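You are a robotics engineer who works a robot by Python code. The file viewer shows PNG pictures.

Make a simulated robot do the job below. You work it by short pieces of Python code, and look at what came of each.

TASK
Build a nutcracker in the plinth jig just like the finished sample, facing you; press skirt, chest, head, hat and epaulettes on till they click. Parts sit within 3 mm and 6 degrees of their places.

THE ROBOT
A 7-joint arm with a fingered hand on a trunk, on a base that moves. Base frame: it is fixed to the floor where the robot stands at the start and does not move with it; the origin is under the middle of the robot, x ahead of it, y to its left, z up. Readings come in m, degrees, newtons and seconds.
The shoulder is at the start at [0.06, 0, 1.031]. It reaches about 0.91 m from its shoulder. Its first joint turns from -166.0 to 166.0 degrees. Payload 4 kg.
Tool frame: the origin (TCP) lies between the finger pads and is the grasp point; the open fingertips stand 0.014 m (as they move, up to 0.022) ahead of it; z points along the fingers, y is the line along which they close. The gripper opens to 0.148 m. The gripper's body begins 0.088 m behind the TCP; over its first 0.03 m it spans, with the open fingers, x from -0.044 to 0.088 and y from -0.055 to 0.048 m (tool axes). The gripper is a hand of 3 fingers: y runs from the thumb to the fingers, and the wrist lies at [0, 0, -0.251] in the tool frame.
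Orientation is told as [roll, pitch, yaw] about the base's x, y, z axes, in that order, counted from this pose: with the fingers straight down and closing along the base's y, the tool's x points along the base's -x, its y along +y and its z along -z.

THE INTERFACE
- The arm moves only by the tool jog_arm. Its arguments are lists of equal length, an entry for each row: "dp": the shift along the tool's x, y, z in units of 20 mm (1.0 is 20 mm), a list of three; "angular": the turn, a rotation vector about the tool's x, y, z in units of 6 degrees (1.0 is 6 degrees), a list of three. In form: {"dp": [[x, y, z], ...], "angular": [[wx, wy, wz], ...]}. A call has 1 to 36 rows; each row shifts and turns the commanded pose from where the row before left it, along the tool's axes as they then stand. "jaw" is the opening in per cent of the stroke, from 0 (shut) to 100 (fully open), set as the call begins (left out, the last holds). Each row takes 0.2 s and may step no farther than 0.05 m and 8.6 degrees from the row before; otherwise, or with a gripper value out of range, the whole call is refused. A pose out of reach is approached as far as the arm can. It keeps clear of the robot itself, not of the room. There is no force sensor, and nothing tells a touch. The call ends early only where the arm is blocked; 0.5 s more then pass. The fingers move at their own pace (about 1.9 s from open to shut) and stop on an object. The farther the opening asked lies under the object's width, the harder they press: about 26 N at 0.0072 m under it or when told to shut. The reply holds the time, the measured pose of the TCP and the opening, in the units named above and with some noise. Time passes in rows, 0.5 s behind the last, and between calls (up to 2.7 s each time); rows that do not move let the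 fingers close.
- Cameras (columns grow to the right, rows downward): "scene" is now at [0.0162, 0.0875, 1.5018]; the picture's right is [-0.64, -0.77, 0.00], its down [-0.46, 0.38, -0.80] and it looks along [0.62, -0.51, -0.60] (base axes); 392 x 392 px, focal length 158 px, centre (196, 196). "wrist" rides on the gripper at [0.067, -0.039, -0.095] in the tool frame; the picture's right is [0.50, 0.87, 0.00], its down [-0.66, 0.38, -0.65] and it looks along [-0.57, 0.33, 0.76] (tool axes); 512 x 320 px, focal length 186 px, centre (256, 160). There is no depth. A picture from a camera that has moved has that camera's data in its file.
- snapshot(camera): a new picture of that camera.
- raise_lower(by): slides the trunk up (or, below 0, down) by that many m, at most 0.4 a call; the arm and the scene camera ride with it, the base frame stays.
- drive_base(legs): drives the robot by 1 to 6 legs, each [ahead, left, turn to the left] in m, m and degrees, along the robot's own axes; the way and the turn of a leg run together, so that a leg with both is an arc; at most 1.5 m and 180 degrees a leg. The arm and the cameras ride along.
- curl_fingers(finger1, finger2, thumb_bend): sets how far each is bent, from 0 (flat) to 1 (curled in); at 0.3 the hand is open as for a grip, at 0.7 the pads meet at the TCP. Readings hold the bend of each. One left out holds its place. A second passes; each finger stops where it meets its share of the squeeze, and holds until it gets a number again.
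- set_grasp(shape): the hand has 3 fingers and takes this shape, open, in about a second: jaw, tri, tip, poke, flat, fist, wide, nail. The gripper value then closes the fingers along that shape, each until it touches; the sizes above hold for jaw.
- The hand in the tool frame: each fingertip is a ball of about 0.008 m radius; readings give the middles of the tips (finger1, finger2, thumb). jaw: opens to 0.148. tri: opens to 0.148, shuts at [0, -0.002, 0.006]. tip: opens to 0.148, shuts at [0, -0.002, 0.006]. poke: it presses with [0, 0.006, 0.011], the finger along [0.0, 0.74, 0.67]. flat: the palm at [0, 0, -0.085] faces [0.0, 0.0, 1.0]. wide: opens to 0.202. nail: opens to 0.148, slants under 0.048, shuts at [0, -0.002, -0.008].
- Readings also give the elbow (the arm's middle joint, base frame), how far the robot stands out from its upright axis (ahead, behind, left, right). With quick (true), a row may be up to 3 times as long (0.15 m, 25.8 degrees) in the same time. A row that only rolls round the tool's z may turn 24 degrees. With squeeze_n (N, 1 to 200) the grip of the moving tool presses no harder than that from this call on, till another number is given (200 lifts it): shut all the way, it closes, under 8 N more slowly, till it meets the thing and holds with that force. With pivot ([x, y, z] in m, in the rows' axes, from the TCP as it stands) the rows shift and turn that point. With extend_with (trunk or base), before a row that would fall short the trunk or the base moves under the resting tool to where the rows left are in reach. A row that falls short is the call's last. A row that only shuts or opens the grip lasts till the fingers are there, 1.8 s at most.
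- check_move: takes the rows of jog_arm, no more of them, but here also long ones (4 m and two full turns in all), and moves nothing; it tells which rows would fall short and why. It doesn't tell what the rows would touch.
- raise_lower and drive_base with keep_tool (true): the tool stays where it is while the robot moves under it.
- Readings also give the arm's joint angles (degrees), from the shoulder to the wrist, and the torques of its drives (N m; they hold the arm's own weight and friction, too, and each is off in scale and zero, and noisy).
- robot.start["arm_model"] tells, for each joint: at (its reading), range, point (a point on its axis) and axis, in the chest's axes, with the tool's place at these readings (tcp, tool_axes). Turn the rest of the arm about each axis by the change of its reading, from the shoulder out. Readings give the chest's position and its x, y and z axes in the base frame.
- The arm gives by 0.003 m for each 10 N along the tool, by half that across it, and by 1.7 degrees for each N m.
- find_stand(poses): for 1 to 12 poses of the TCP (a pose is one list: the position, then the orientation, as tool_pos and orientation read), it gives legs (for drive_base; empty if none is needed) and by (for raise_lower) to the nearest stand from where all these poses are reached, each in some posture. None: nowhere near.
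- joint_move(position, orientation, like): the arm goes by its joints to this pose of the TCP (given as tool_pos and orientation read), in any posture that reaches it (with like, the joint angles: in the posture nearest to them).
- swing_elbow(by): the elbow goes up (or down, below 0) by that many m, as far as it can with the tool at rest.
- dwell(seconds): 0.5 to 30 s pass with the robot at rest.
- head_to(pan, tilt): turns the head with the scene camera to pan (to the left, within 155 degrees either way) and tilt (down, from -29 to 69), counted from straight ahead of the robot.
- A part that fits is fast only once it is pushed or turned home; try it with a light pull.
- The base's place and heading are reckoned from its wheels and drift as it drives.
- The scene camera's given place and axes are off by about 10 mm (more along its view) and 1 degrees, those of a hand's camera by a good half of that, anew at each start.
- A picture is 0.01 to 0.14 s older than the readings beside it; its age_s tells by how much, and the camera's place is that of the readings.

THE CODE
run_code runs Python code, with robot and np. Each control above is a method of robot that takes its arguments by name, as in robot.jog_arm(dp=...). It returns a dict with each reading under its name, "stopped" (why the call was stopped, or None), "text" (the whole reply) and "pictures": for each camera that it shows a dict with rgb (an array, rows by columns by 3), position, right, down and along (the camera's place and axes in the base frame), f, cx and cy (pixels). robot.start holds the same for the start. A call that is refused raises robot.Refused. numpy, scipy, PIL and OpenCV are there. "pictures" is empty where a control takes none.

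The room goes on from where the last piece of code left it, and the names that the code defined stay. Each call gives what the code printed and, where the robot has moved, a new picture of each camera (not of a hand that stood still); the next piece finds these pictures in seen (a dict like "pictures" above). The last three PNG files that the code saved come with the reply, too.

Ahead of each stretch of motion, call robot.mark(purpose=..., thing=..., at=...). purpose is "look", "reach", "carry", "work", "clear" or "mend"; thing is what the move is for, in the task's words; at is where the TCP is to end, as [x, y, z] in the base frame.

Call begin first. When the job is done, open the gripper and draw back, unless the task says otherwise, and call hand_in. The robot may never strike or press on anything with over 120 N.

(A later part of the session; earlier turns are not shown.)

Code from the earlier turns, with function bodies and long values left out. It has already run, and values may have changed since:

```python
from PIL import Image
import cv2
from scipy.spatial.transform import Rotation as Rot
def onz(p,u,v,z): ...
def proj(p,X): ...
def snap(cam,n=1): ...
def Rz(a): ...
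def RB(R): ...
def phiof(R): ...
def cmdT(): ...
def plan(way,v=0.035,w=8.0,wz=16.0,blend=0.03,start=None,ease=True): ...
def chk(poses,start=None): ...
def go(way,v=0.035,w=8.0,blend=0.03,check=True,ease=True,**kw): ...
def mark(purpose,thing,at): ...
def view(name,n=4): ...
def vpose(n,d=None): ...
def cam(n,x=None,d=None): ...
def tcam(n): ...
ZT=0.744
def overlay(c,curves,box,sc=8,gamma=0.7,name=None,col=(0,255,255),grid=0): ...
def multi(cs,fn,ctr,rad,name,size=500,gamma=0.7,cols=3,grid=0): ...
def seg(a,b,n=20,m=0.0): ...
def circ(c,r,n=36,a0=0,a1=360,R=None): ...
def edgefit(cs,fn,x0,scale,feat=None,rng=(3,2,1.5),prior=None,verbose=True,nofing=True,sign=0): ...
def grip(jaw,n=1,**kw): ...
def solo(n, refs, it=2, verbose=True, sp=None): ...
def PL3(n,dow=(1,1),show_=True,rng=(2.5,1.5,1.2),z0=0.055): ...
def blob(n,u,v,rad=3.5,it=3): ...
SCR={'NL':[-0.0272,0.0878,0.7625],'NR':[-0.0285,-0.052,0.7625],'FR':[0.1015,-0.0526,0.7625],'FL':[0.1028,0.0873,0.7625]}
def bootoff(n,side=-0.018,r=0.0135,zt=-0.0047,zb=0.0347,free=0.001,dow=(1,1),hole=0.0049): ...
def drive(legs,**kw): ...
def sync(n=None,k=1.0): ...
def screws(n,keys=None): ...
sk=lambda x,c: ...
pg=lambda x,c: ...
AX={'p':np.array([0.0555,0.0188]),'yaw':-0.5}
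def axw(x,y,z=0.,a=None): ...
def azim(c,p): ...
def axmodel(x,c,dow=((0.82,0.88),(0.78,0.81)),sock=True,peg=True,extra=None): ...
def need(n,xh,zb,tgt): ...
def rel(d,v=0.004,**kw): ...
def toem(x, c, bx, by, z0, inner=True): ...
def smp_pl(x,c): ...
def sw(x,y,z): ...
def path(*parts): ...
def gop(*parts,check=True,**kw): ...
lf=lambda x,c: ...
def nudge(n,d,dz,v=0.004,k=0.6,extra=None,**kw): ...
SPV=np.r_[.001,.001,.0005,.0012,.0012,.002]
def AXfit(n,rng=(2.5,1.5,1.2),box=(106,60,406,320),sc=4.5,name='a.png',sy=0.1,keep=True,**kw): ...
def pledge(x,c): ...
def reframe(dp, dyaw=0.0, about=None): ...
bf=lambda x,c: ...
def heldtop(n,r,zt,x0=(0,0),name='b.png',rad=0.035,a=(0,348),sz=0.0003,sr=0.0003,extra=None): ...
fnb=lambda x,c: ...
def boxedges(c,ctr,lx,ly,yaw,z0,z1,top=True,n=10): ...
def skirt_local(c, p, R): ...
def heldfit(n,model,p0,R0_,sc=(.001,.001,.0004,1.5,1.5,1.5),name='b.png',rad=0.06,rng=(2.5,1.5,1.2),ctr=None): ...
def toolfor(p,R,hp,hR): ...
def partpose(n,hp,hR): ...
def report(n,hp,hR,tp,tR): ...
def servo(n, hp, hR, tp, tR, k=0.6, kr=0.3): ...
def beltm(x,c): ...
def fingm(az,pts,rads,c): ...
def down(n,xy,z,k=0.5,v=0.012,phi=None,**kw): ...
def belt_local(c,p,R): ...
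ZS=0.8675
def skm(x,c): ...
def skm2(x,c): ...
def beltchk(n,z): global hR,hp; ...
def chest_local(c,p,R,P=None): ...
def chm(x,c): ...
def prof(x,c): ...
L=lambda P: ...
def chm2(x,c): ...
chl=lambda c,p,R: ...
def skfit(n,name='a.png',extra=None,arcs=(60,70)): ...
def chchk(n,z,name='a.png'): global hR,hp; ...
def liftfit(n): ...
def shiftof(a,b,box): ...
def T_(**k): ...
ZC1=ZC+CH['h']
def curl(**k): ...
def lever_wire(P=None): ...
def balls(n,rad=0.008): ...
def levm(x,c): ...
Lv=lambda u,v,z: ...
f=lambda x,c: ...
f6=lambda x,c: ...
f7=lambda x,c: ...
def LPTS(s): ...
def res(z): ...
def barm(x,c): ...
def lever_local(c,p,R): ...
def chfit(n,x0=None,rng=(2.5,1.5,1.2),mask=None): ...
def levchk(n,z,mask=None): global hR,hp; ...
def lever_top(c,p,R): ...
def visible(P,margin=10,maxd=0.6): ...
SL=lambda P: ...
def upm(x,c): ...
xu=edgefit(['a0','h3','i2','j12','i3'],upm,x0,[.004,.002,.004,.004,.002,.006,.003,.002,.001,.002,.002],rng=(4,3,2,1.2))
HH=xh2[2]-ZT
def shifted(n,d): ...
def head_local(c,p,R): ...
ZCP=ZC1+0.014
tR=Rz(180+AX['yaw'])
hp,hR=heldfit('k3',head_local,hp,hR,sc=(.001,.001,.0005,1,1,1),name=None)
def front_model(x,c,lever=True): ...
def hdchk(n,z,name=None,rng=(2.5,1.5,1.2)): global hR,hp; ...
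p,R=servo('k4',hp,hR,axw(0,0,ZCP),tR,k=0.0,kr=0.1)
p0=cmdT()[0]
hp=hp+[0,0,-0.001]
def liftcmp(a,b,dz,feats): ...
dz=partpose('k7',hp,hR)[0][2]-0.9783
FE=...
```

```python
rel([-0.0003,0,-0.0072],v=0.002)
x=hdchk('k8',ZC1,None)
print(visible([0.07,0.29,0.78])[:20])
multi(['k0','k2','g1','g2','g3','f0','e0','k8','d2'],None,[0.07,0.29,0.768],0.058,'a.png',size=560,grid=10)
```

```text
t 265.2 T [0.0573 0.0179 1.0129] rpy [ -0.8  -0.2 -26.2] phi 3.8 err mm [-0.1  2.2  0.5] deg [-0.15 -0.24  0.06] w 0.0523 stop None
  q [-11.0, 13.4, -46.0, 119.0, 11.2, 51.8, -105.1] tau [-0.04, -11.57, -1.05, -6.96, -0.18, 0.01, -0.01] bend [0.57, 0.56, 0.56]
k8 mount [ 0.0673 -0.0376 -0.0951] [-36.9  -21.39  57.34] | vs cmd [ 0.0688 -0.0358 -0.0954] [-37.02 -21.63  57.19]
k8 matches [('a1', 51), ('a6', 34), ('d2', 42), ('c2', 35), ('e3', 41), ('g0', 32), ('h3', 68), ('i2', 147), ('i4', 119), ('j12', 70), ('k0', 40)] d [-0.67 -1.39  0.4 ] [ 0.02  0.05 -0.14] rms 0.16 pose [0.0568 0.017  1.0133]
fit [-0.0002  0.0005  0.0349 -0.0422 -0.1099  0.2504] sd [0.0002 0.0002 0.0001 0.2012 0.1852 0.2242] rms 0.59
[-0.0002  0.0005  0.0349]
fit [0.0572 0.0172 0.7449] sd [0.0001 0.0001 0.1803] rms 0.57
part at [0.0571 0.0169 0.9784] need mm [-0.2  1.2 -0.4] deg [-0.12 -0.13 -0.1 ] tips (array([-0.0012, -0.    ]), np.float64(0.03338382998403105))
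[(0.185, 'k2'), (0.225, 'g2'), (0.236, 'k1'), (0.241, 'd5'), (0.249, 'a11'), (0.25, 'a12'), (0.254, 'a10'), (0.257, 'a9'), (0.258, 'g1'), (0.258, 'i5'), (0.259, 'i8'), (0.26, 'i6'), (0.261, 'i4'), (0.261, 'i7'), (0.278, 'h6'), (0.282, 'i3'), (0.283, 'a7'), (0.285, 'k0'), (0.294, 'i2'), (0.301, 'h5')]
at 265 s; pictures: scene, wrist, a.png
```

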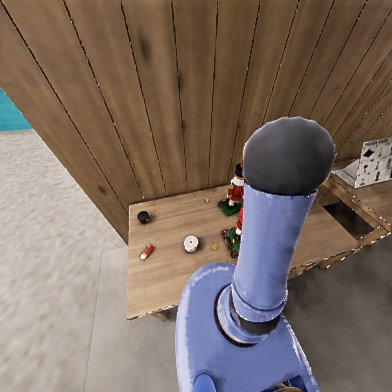

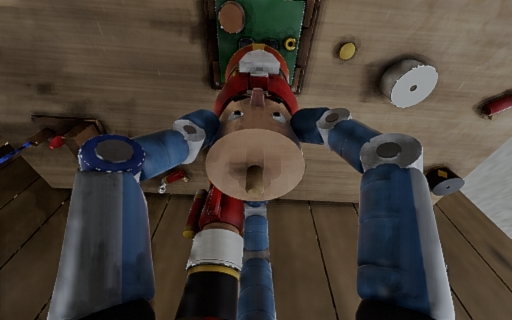

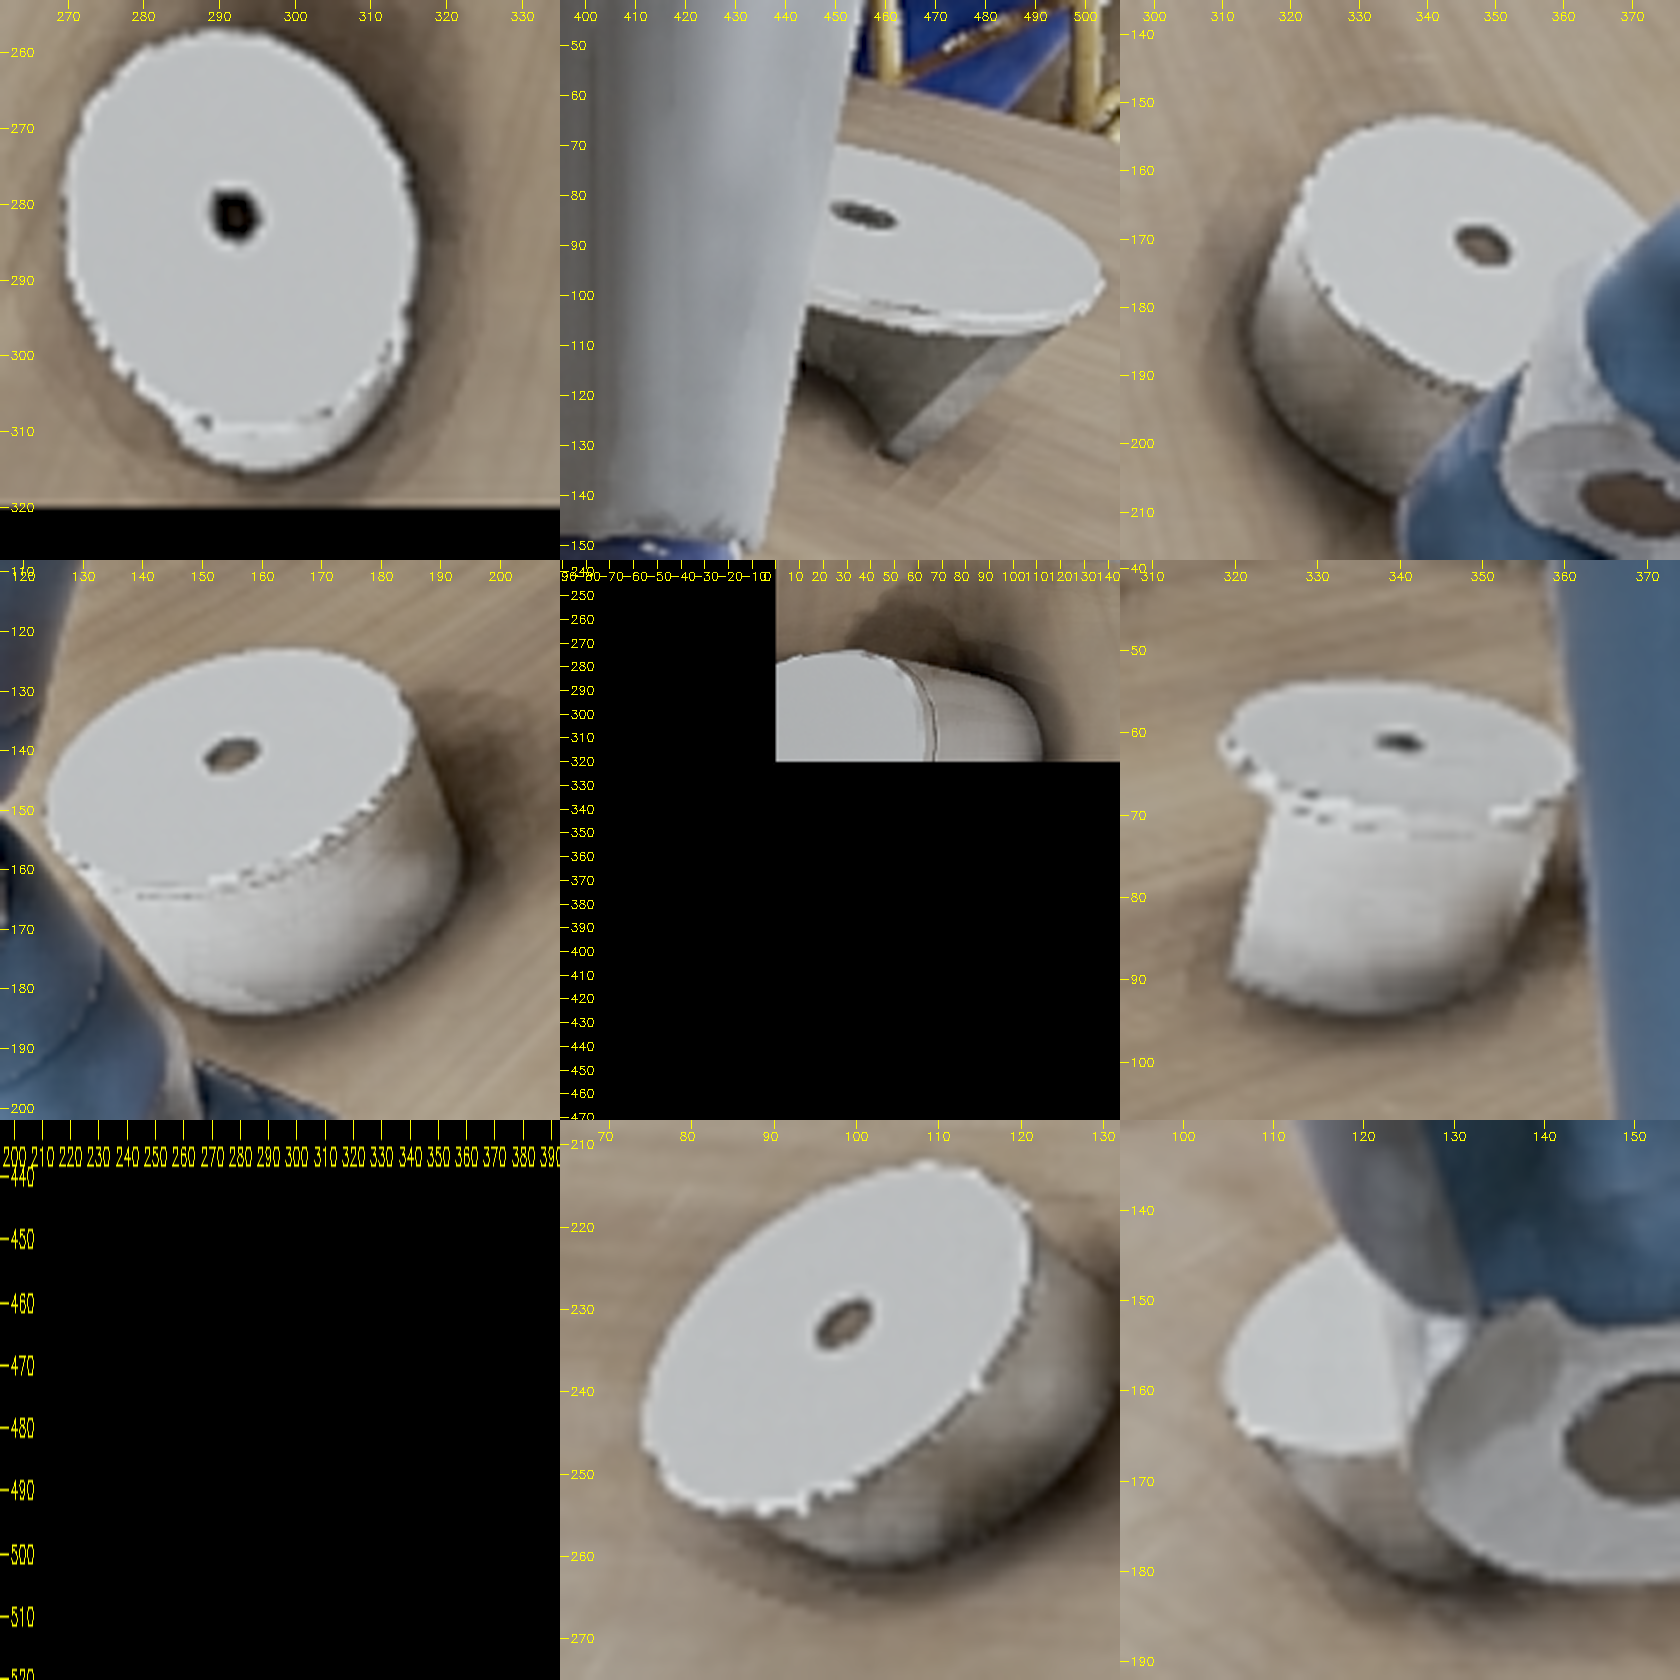

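```python
AX['p']=np.array([0.0571,0.0171]); AX['yaw']=0.7
P,e=T_(k0=(292,281.5),k2=(455.5,84),g1=(348,171),g2=(155,140.5),f0=(339.8,61.3),k8=(98.5,231.5)); print(P,e)
xr=edgefit(['k0','g1','g2','f0','k8','i8'],lambda x,c:[circ(x[:3],x[3],24,azim(c,x)+100,azim(c,x)+260),circ(x[:3],x[4],12,0,330)],[*P,0.0355,0.005],[.001,.001,.001,.002,.001],rng=(2.5,1.5,1.2))
for n,uv in (('k2',(464,133.5)),('k2',(459.5,131.5)),('f0',(319.5,90)),('k0',(285,312))):
    q=onz(cam(n),*uv,ZT)-xr[:3]; print(n,np.hypot(*q[:2]),np.degrees(np.arctan2(q[1],q[0])))
def ticks(c): return [np.array([[xr[0]+0.0358*np.cos(a),xr[1]+0.0358*np.sin(a),ZT]]) for a in np.radians(np.arange(0,360,30))]
multi(['k1','k8','i8','h6','i2','g5'],ticks,[*xr[:2],0.768],0.058,'a.png',size=560,grid=10)
print([ (n,round(azim(cam(n),xr))) for n in ['k1','k8','i8','h6','i2','g5']])
print(visible(sw(-0.03,0,1.0),maxd=0.7))
multi(['k0'],None,sw(0,0,1.0),0.12,'b.png',size=800,grid=10)
```

```text
[0.0807 0.2863 0.784 ] 0.3
fit [0.0808 0.2863 0.7836 0.0353 0.005 ] sd [0.0001 0.0001 0.0001 0.0001 0.0001] rms 0.46
k2 0.03487220072327812 96.57440352080567
k2 0.03092587033725803 97.90753688452993
f0 0.03615999938235571 95.50405982359635
k0 0.035861613661575746 92.12876850231964
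[('k1', 2), ('k8', -110), ('i8', -111), ('h6', -109), ('i2', -111), ('g5', -105)]
[(0.231, 'h4'), (0.238, 'h3'), (0.251, 'i3'), (0.259, 'j12'), (0.268, 'i2'), (0.275, 'k6'), (0.276, 'k8'), (0.28, 'k7'), (0.281, 'k5'), (0.292, 'k4'), (0.294, 'k3'), (0.614, 'a0')]
at 265 s; pictures: a.png, b.png
```

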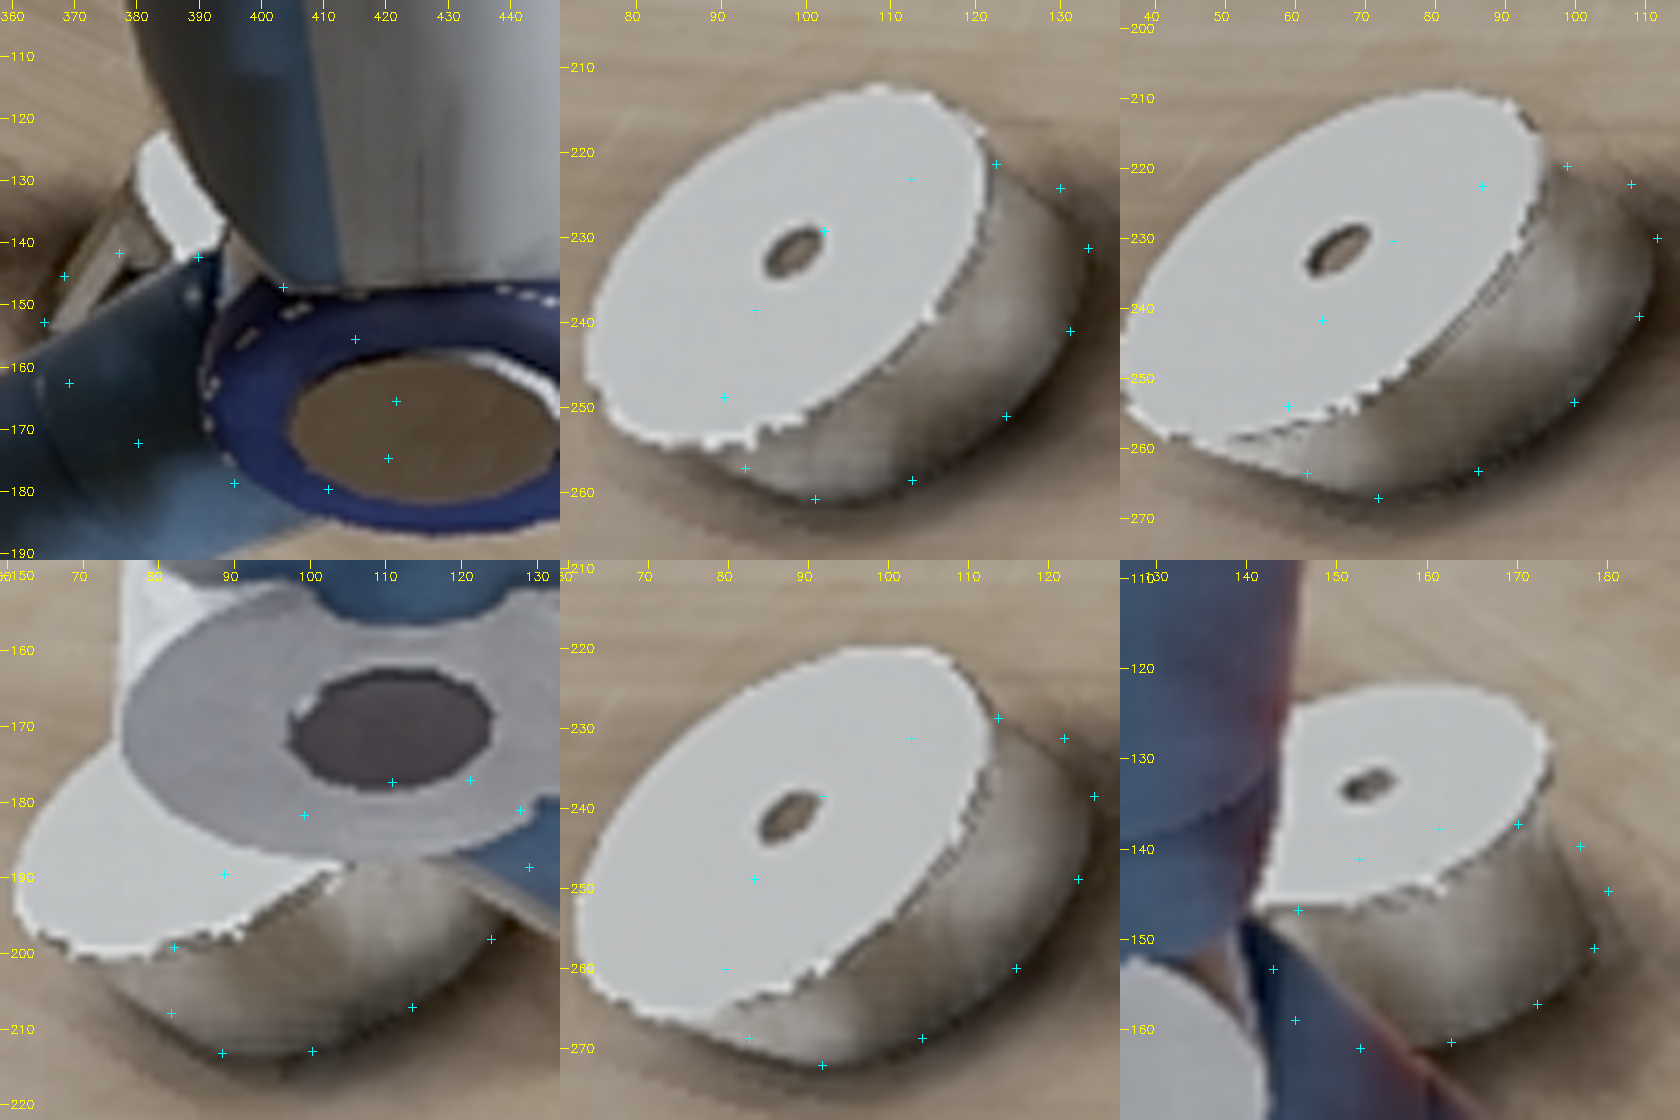

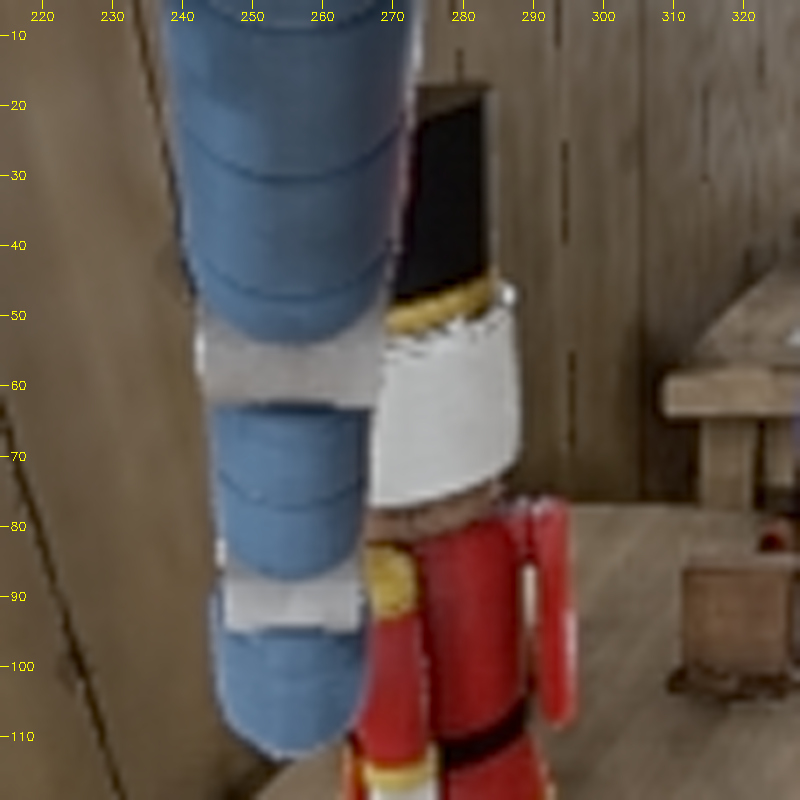

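```python
def vedge(a,r,z0=0.002,z1=0.034): return seg([xr[0]+r*np.cos(np.radians(a)),xr[1]+r*np.sin(np.radians(a)),ZT+z0],[xr[0]+r*np.cos(np.radians(a)),xr[1]+r*np.sin(np.radians(a)),ZT+z1],14)
xw=edgefit(['k8','i8','i2','g2','g1','f0'],lambda x,c:[circ([xr[0],xr[1],ZT],x[0],16,azim(c,xr)-30,azim(c,xr)+30)],[0.0353],[.002],rng=(2,1.5,1.2)); rw=xw[0]
xa=edgefit(['f0','k2'],lambda x,c:[vedge(x[0],rw,z1=0.028)],[96],[5],rng=(2,1.5,1.2))
xb_=edgefit(['k1'],lambda x,c:[vedge(x[0],rw,0.004,0.032),vedge(x[0],x[1],0.004,0.032)],[-56,0.030],[8,.001],rng=(2,1.5,1.2))
for n in ('k8','i8','i2','k3','i4'): edgefit([n],lambda x,c:[vedge(x[0],rw,0.002,0.018)],[-56],[8],rng=(2,1.5,1.2))
multi(['k1','k8','i8','k2','f0','k0'],lambda c:[vedge(xb_[0],rw),vedge(xb_[0],xb_[1]),vedge(xa[0],rw),vedge(xa[0],0.030)],[*xr[:2],0.768],0.05,'a.png',size=600,grid=10)
overlay(cam('k1'),[],(355,115,400,165),16,name='b.png',grid=5,gamma=0.5)
```

```text
fit [0.0354] sd [0.0001] rms 0.3
fit [92.7499] sd [0.4322] rms 0.25
fit [-56.4544   0.0296] sd [0.6022 0.0003] rms 0.3
fit [-55.9118] sd [1.4569] rms 0.05
fit [-53.1679] sd [1.1259] rms 0.59
fit [-58.208] sd [1.2307] rms 0.52
fit [-51.3705] sd [1.7997] rms 0.68
fit [-52.0712] sd [0.9695] rms 0.22
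at 265 s; pictures: a.png, b.png
```

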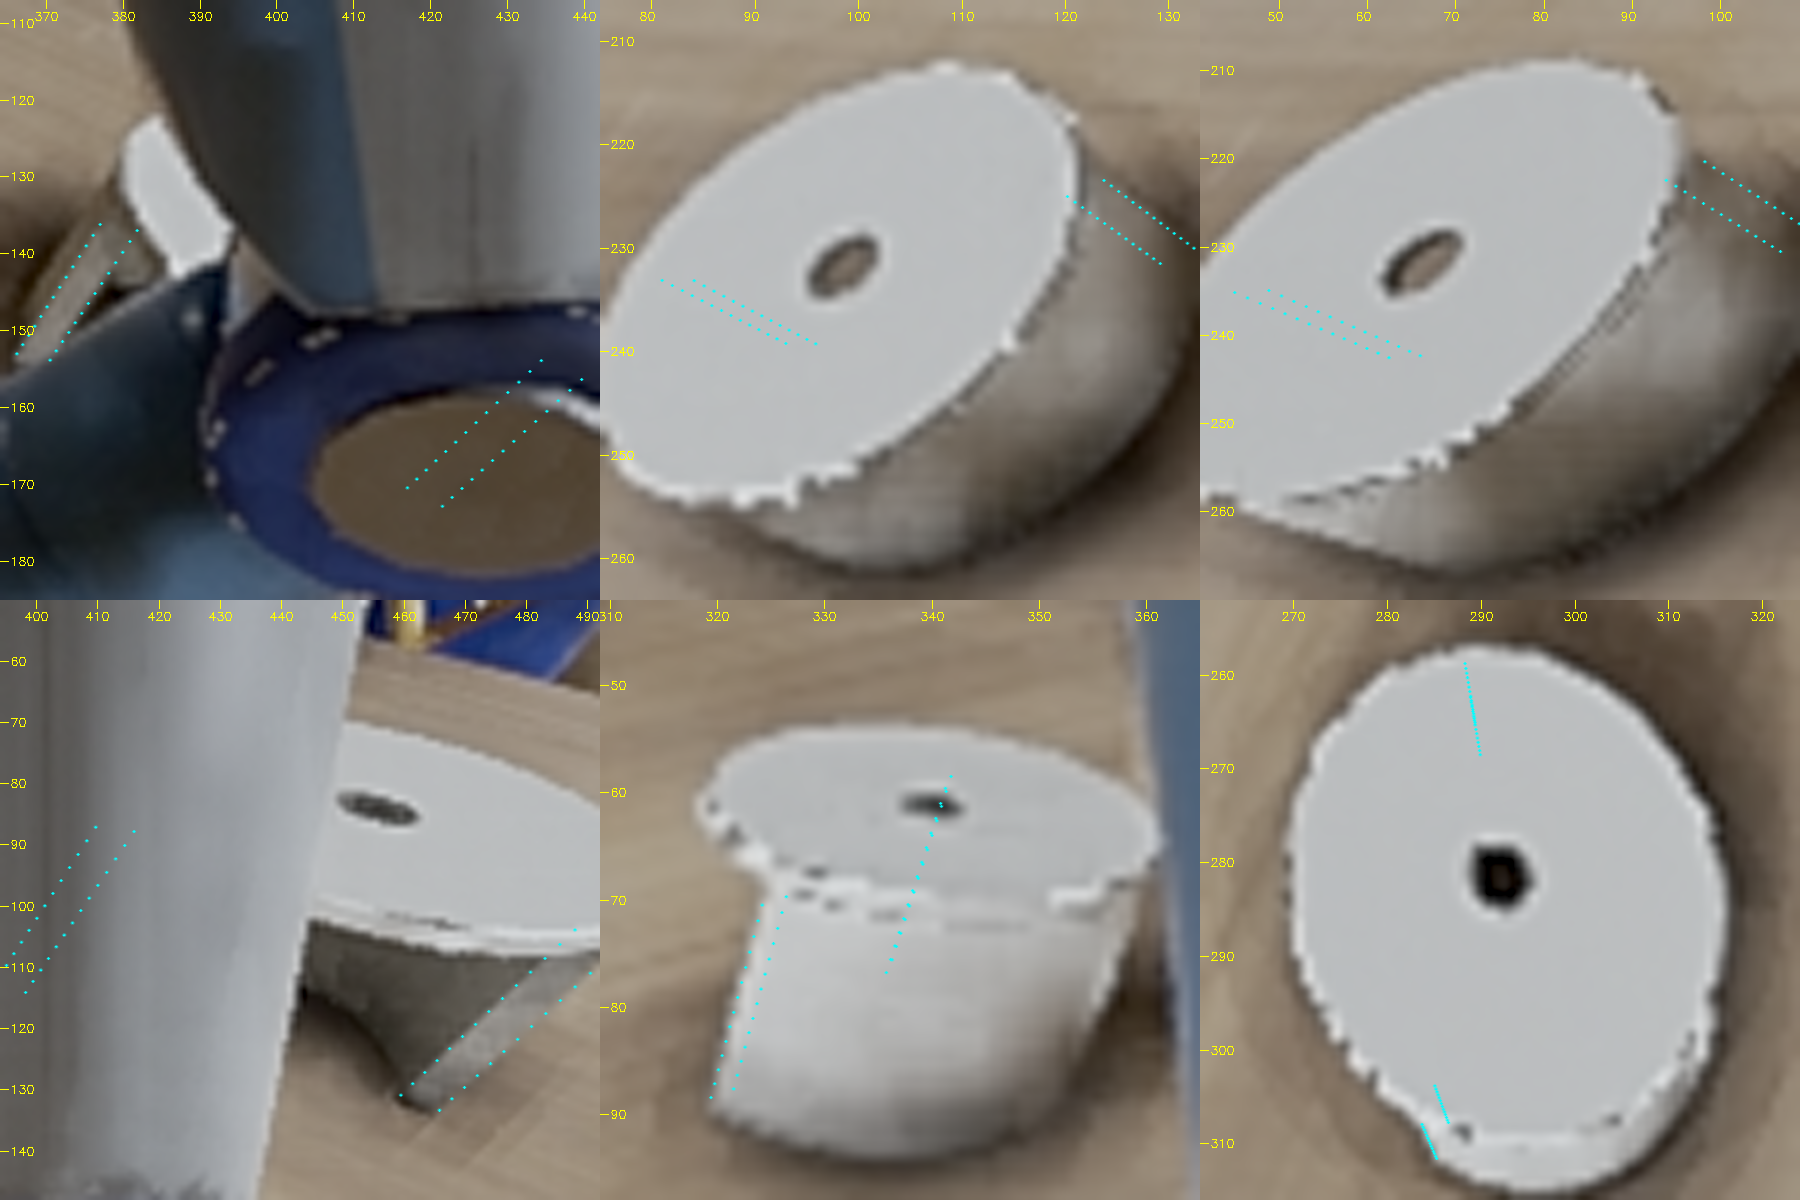

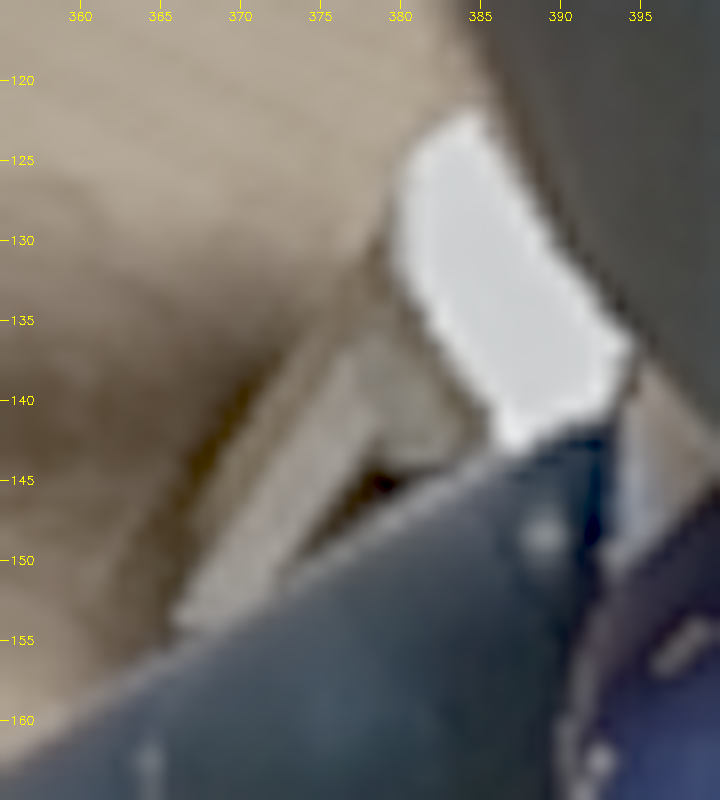

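```python
ZH1=0.9783+HH; ZHP=0.9783+0.0684
mark('clear','head',[0.057,0.017,1.075])
grip(50)
p0=cmdT()[0]
mark('reach','hair',[*xr[:2],0.787])
gop(([(np.r_[p0[:2],1.072],None)],dict(v=0.03)),
    ([([0.06,0.11,1.072],-15),([0.075,0.25,0.95],-70),([xr[0],xr[1]-0.001,0.83],-95)],dict(v=0.035,blend=0.03)),jaw=62)
view('l0'); solo('l0',['k0','k1','g1','g2','d0','f0','i2','k3'],sp=SPV*1.5)
def hair_local(c,p,R):
    # origin: top centre; x = front (opening)
    cl={'position':R.T@(c['position']-p)}; a=azim(cl,[0,0]); E=lambda an,r:seg([r*np.cos(np.radians(an)),r*np.sin(np.radians(an)),-0.010],[r*np.cos(np.radians(an)),r*np.sin(np.radians(an)),-0.039],12)
    out=[circ([0,0,0],0.0353,28,a+80,a+280),circ([0,0,0],0.005,14,0,335),E(75,0.0354),circ([0,0,-0.0413],0.0354,8,78,115)]
    return [q@R.T+p for q in out]
x=edgefit(['l0'],lambda x,c:hair_local(c,x[:3],Rz(x[3])),[*xr[:3],18.7],[.002,.002,.0005,3],rng=(2.5,1.5,1.2))
multi(['l0'],lambda c:hair_local(c,x[:3],Rz(x[3])),[*xr[:2],0.775],0.055,'a.png',size=900,grid=10)
```

```text
t 266.6 T [0.0571 0.0186 1.0122] rpy [ -0.9  -0.1 -26.2] phi 3.8 err mm [-0.4  2.9 -0.2] deg [-0.2  -0.1   0.06] w 0.0738 stop None
  q [-10.9, 13.6, -45.9, 119.0, 11.3, 51.7, -105.1] tau [-0.13, -11.41, -0.93, -5.79, -0.09, 0.04, -0.04] bend [0.5, 0.5, 0.5]
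  tips [[0.04, 0.023, 0.0056], [-0.0377, 0.0221, 0.0065], [0.0008, -0.0447, 0.0063]]
t 271.0 T [0.0815 0.2895 0.8283] rpy [   0.4   -0.1 -125. ] phi -95.0 err mm [ 0.7  4.3 -1.7] deg [-0.31 -0.27  0.03] w 0.0906 stop None
  q [-34.2, 35.2, -23.3, 128.9, 36.7, 22.0, 15.1] tau [0.04, -17.61, -1.01, -2.74, 0.0, -0.05, -0.07] bend [0.45, 0.45, 0.45]
l0 mount [ 0.0675 -0.0376 -0.0959] [-36.88 -21.31  57.29] | vs cmd [ 0.0716 -0.0402 -0.0938] [-37.29 -21.2   57.33]
l0 matches [('k0', 95), ('k1', 78), ('g1', 39), ('g2', 77), ('d0', 20), ('f0', 22), ('i2', 14), ('k3', 27)] d [-1.03 -2.05  0.17] [ 0.09  0.09 -0.1 ] rms 0.26 pose [0.0811 0.2874 0.8288]
fit [ 0.0805  0.2862  0.7835 16.3385] sd [0.0001 0.0001 0.0002 0.3214] rms 0.55
at 271 s; pictures: scene, wrist, a.png
```

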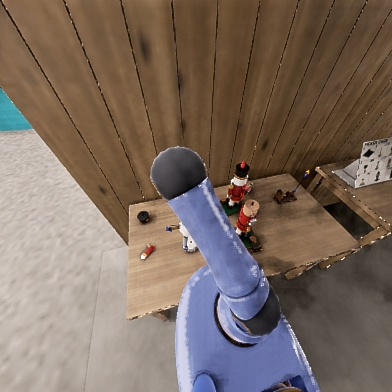

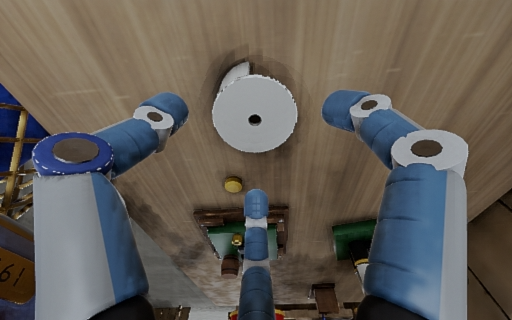

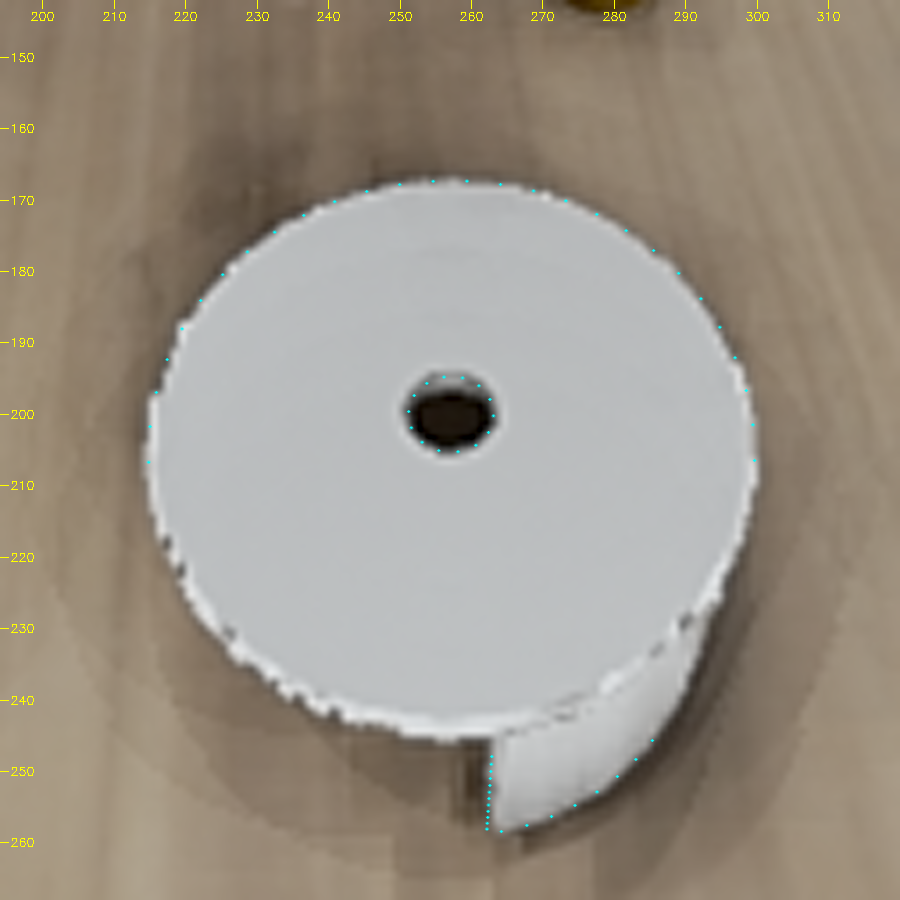

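```python
xr2=x.copy()
down('l0',xr2[:2],0.7867,v=0.014,k=0.4)
view('l1'); solo('l1',['l0','k0','k1','g1','g2','f0'],sp=SPV*1.5); print('tips z',vpose('l1')[0][2]-0.006-xr2[2])
```

```text
t 272.3 T [0.0824 0.2867 0.7853] rpy [   0.4   -0.1 -124.9] phi -94.9 err mm [ 2.1  1.7 -1.4] deg [-0.31 -0.27  0.13] w 0.0906 stop None
  q [-27.6, 41.6, -15.7, 127.6, 41.0, 15.4, 10.5] tau [0.03, -17.76, -0.8, -2.1, 0.06, -0.02, -0.06] bend [0.45, 0.45, 0.45]
l1 mount [ 0.0681 -0.039  -0.0961] [-36.94 -21.41  57.33] | vs cmd [ 0.0708 -0.0392 -0.0943] [-37.37 -21.26  57.28]
l1 matches [('l0', 112), ('k0', 77), ('k1', 58), ('g1', 32), ('g2', 58), ('f0', 19)] d [-1.3  -0.54  0.1 ] [ 0.12  0.11 -0.05] rms 0.24 pose [0.0813 0.2866 0.7859]
tips z -0.0036207719531513582
at 272 s; pictures: scene, wrist
```

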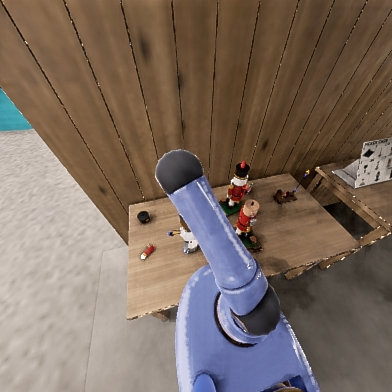

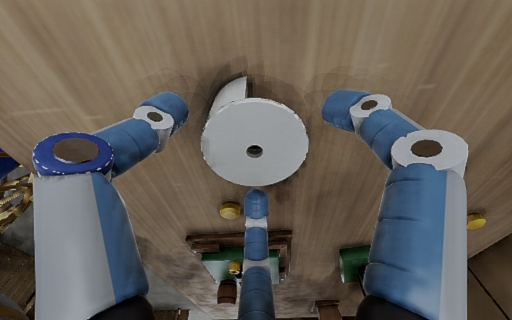

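```python
grip(0,squeeze_n=10)
view('l2'); solo('l2',['l0','l1','k0','k1','g1','g2','f0'],sp=SPV*1.5)
def hair_local(c,p,R):
    cl={'position':R.T@(c['position']-p)}; a=azim(cl,[0,0]); E=lambda an,r:seg([r*np.cos(np.radians(an)),r*np.sin(np.radians(an)),-0.010],[r*np.cos(np.radians(an)),r*np.sin(np.radians(an)),-0.039],12)
    out=[circ([0,0,0],0.0353,12,a+90,a+160),circ([0,0,0],0.0353,12,a+200,a+270),circ([0,0,0],0.0051,8,a-80,a+80),E(74.3,0.0354),circ([0,0,-0.0413],0.0354,8,78,110),circ([0,0,-0.0042],0.0353,10,a-45,a-2)]
    return [q@R.T+p for q in out]
pt,Rt=vpose('l2'); hp=Rt.T@(xr2[:3]-pt); hR=Rt.T@Rz(17.3)
hp,hR=heldfit('l2',hair_local,hp,hR,sc=(.001,.001,.0004,.5,.5,1.5),name=None,rng=(3,2,1.5,1.2)); p_,R_=partpose('l2',hp,hR); print(p_,Rot.from_matrix(R_).as_euler('ZYX',degrees=True))
multi([tcam('l2')],lambda c:hair_local(c,hp,hR),[0,0,0.015],0.055,'a.png',size=900,grid=10)
tR=Rz(180+AX['yaw']); pd,Rd=toolfor(axw(0,0,ZHP+0.0413+0.006),tR,hp,hR); print(pd,phiof(Rd))
p0=cmdT()[0]; way=[(p0+[0,0,0.04],None),([0.08,0.26,0.95],-50),([0.07,0.17,1.08],10),([0.058,0.07,1.108],55),(pd+[0,0.008,0.008],Rd),(pd,Rd)]
print(chk(plan(way+[(pd-[0,0,0.06],Rd)],v=0.035)))
```

```text
t 273.8 T [0.0823 0.2866 0.7855] rpy [   0.4    0.  -124.9] phi -94.9 err mm [ 2.   1.7 -1.2] deg [-0.23 -0.33  0.13] w 0.0645 stop None
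  q [-27.5, 41.6, -15.6, 127.6, 41.1, 15.4, 10.5] tau [-0.28, -18.01, -0.91, -2.3, -0.04, 0.06, -0.03] bend [0.52, 0.52, 0.53]
  tips [[0.0347, 0.0203, 0.0056], [-0.0361, 0.022, 0.0061], [-0.0001, -0.0398, 0.006]]
l2 mount [ 0.0682 -0.0389 -0.0961] [-36.97 -21.46  57.36] | vs cmd [ 0.0707 -0.0391 -0.0946] [-37.35 -21.22  57.33]
l2 matches [('l0', 107), ('l1', 117), ('k0', 69), ('k1', 52), ('g1', 28), ('g2', 47), ('f0', 18)] d [-1.29 -0.48  0.09] [ 0.11  0.1  -0.07] rms 0.21 pose [0.0812 0.2867 0.7861]
fit [-0.0004  0.0009  0.0025  0.2193  0.5478 -0.7418] sd [0.0001 0.0001 0.0001 0.2324 0.2099 0.2276] rms 0.59
[0.0817 0.2858 0.7836] [18.0426 -0.2997  0.5053]
[0.0573 0.0161 1.0965] 67.68236727195593
every row is in reach
at 274 s; pictures: scene, wrist, a.png
```

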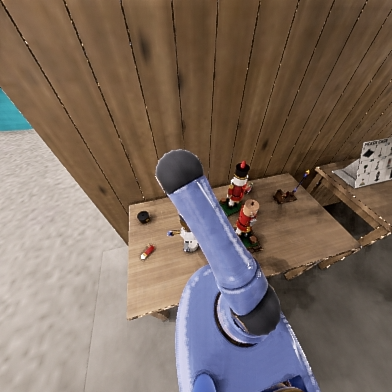

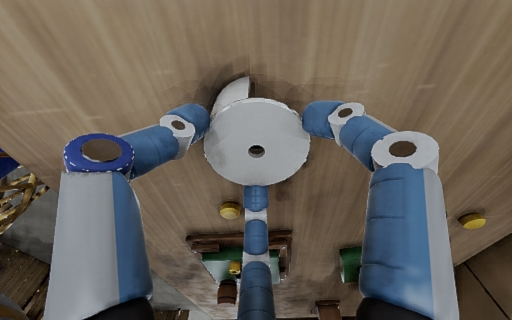

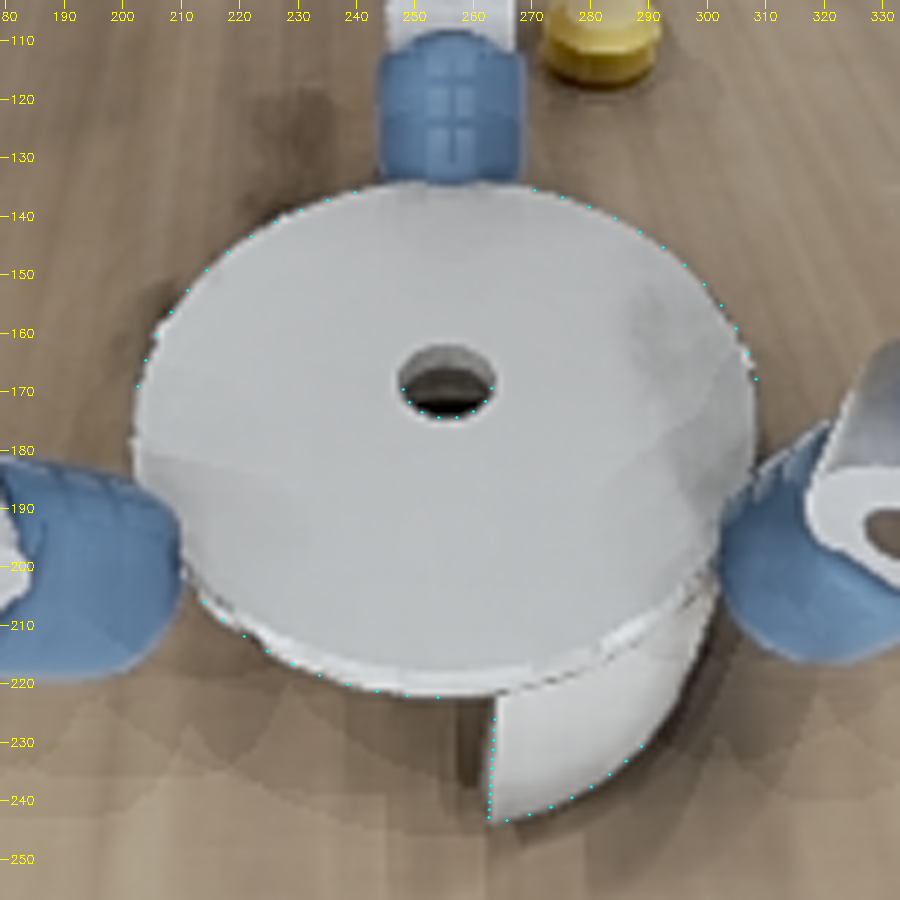

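```python
mark('carry','hair',toolfor(axw(0,0,ZH1+0.0042),tR,hp,hR)[0])
gop((way+[(pd-[0,0.001,0.014],Rd)],dict(v=0.035,blend=0.015)))
REFK=['a1','a6','d2','g1','g6','h3','i2','k3','k8','j12','k0']
view('l3'); solo('l3',REFK,sp=SPV*2)
hp,hR=heldfit('l3',hair_local,hp,hR,sc=(.001,.001,.0005,1,1,1),name=None)
hd=head_local(cam('l3'),axw(0,0,0.9783),tR)
overlay(cam('l3'),hd+hair_local(cam('l3'),*partpose('l3',hp,hR))+front_model([*AX['p'],AX['yaw']],cam('l3')),(156,110,356,320),5,name='a.png',grid=20)
report('l3',hp,hR,axw(0,0,ZH1+0.0413),tR)
```

```text
t 279.1 T [0.0587 0.0164 1.0812] rpy [ 0.5 -0.9 37.7] phi 67.7 err mm [ 1.4  1.3 -1.3] deg [ 0.23 -0.23  0.05] w 0.0 stop None
  q [-7.2, 6.7, -41.6, 111.3, 6.1, 64.0, -164.8] tau [-0.36, -10.74, -0.39, -6.12, -0.11, -0.1, -0.02] bend [0.7, 0.7, 0.7]
l3 mount [ 0.0659 -0.0403 -0.0957] [-37.02 -21.33  57.32] | vs cmd [ 0.0645 -0.0402 -0.094 ] [-37.23 -21.57  57.18]
l3 matches [('a1', 41), ('a6', 37), ('d2', 33), ('g1', 25), ('g6', 44), ('h3', 22), ('i2', 4), ('k3', 5), ('k8', 10), ('j12', 11), ('k0', 45)] d [-1.11  0.33  0.59] [-0.06 -0.01 -0.07] rms 0.22 pose [0.0585 0.0165 1.0821]
fit [ 0.0003  0.0022  0.0024  0.2485  2.0713 -0.2089] sd [0.0002 0.0003 0.0003 0.4167 0.3856 0.4511] rms 0.65
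part at [0.057  0.0182 1.0797] need mm [ 0.1 -1.1 -8.5] deg [ 1.26 -1.22 -0.21] tips (array([ 0.0005, -0.0004]), np.float64(0.006436843832103195))
at 279 s; pictures: scene, wrist, a.png
```

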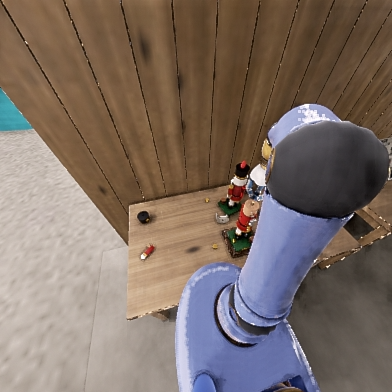

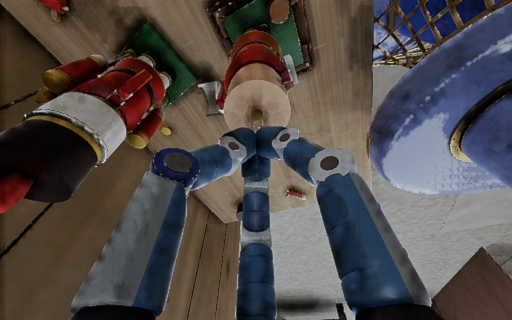

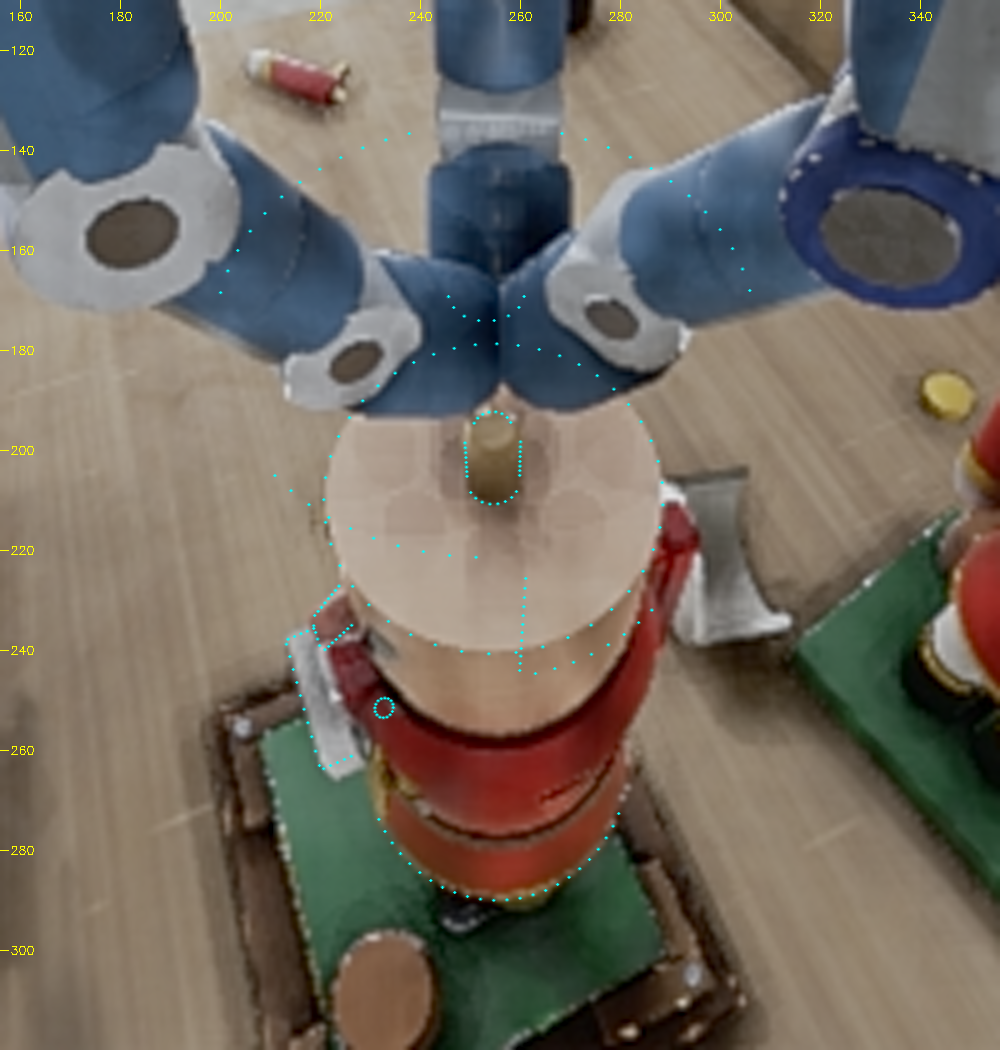

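```python
Ph=onz(cam('l3'),298,222,ZT+0.01); print(Ph)
multi(['l3'],None,Ph,0.09,'a.png',size=1100,grid=10)
s=snap('scene',6); a=cv2.resize(np.asarray(s['rgb'],np.float32)[150:280,170:300],None,fx=8,fy=8,interpolation=cv2.INTER_CUBIC); Image.fromarray((255*(np.clip(a,0,255)/255)**0.7).astype(np.uint8)).save('b.png')
pl_=[sw(x,y,ZT+0.02) for x,y in ((0,0),)]
overlay(cam('l3'),upm(xu,cam('l3'))+[np.array([[0.037,0.165,0.75]]),np.array([[0.35,0.105,0.75]])]+[np.array([v]) for v in SCR.values()],(0,0,512,320),3,name='c.png',grid=20)
```

```text
[0.1901 0.0781 0.7523]
at 279 s; pictures: a.png, b.png, c.png
```

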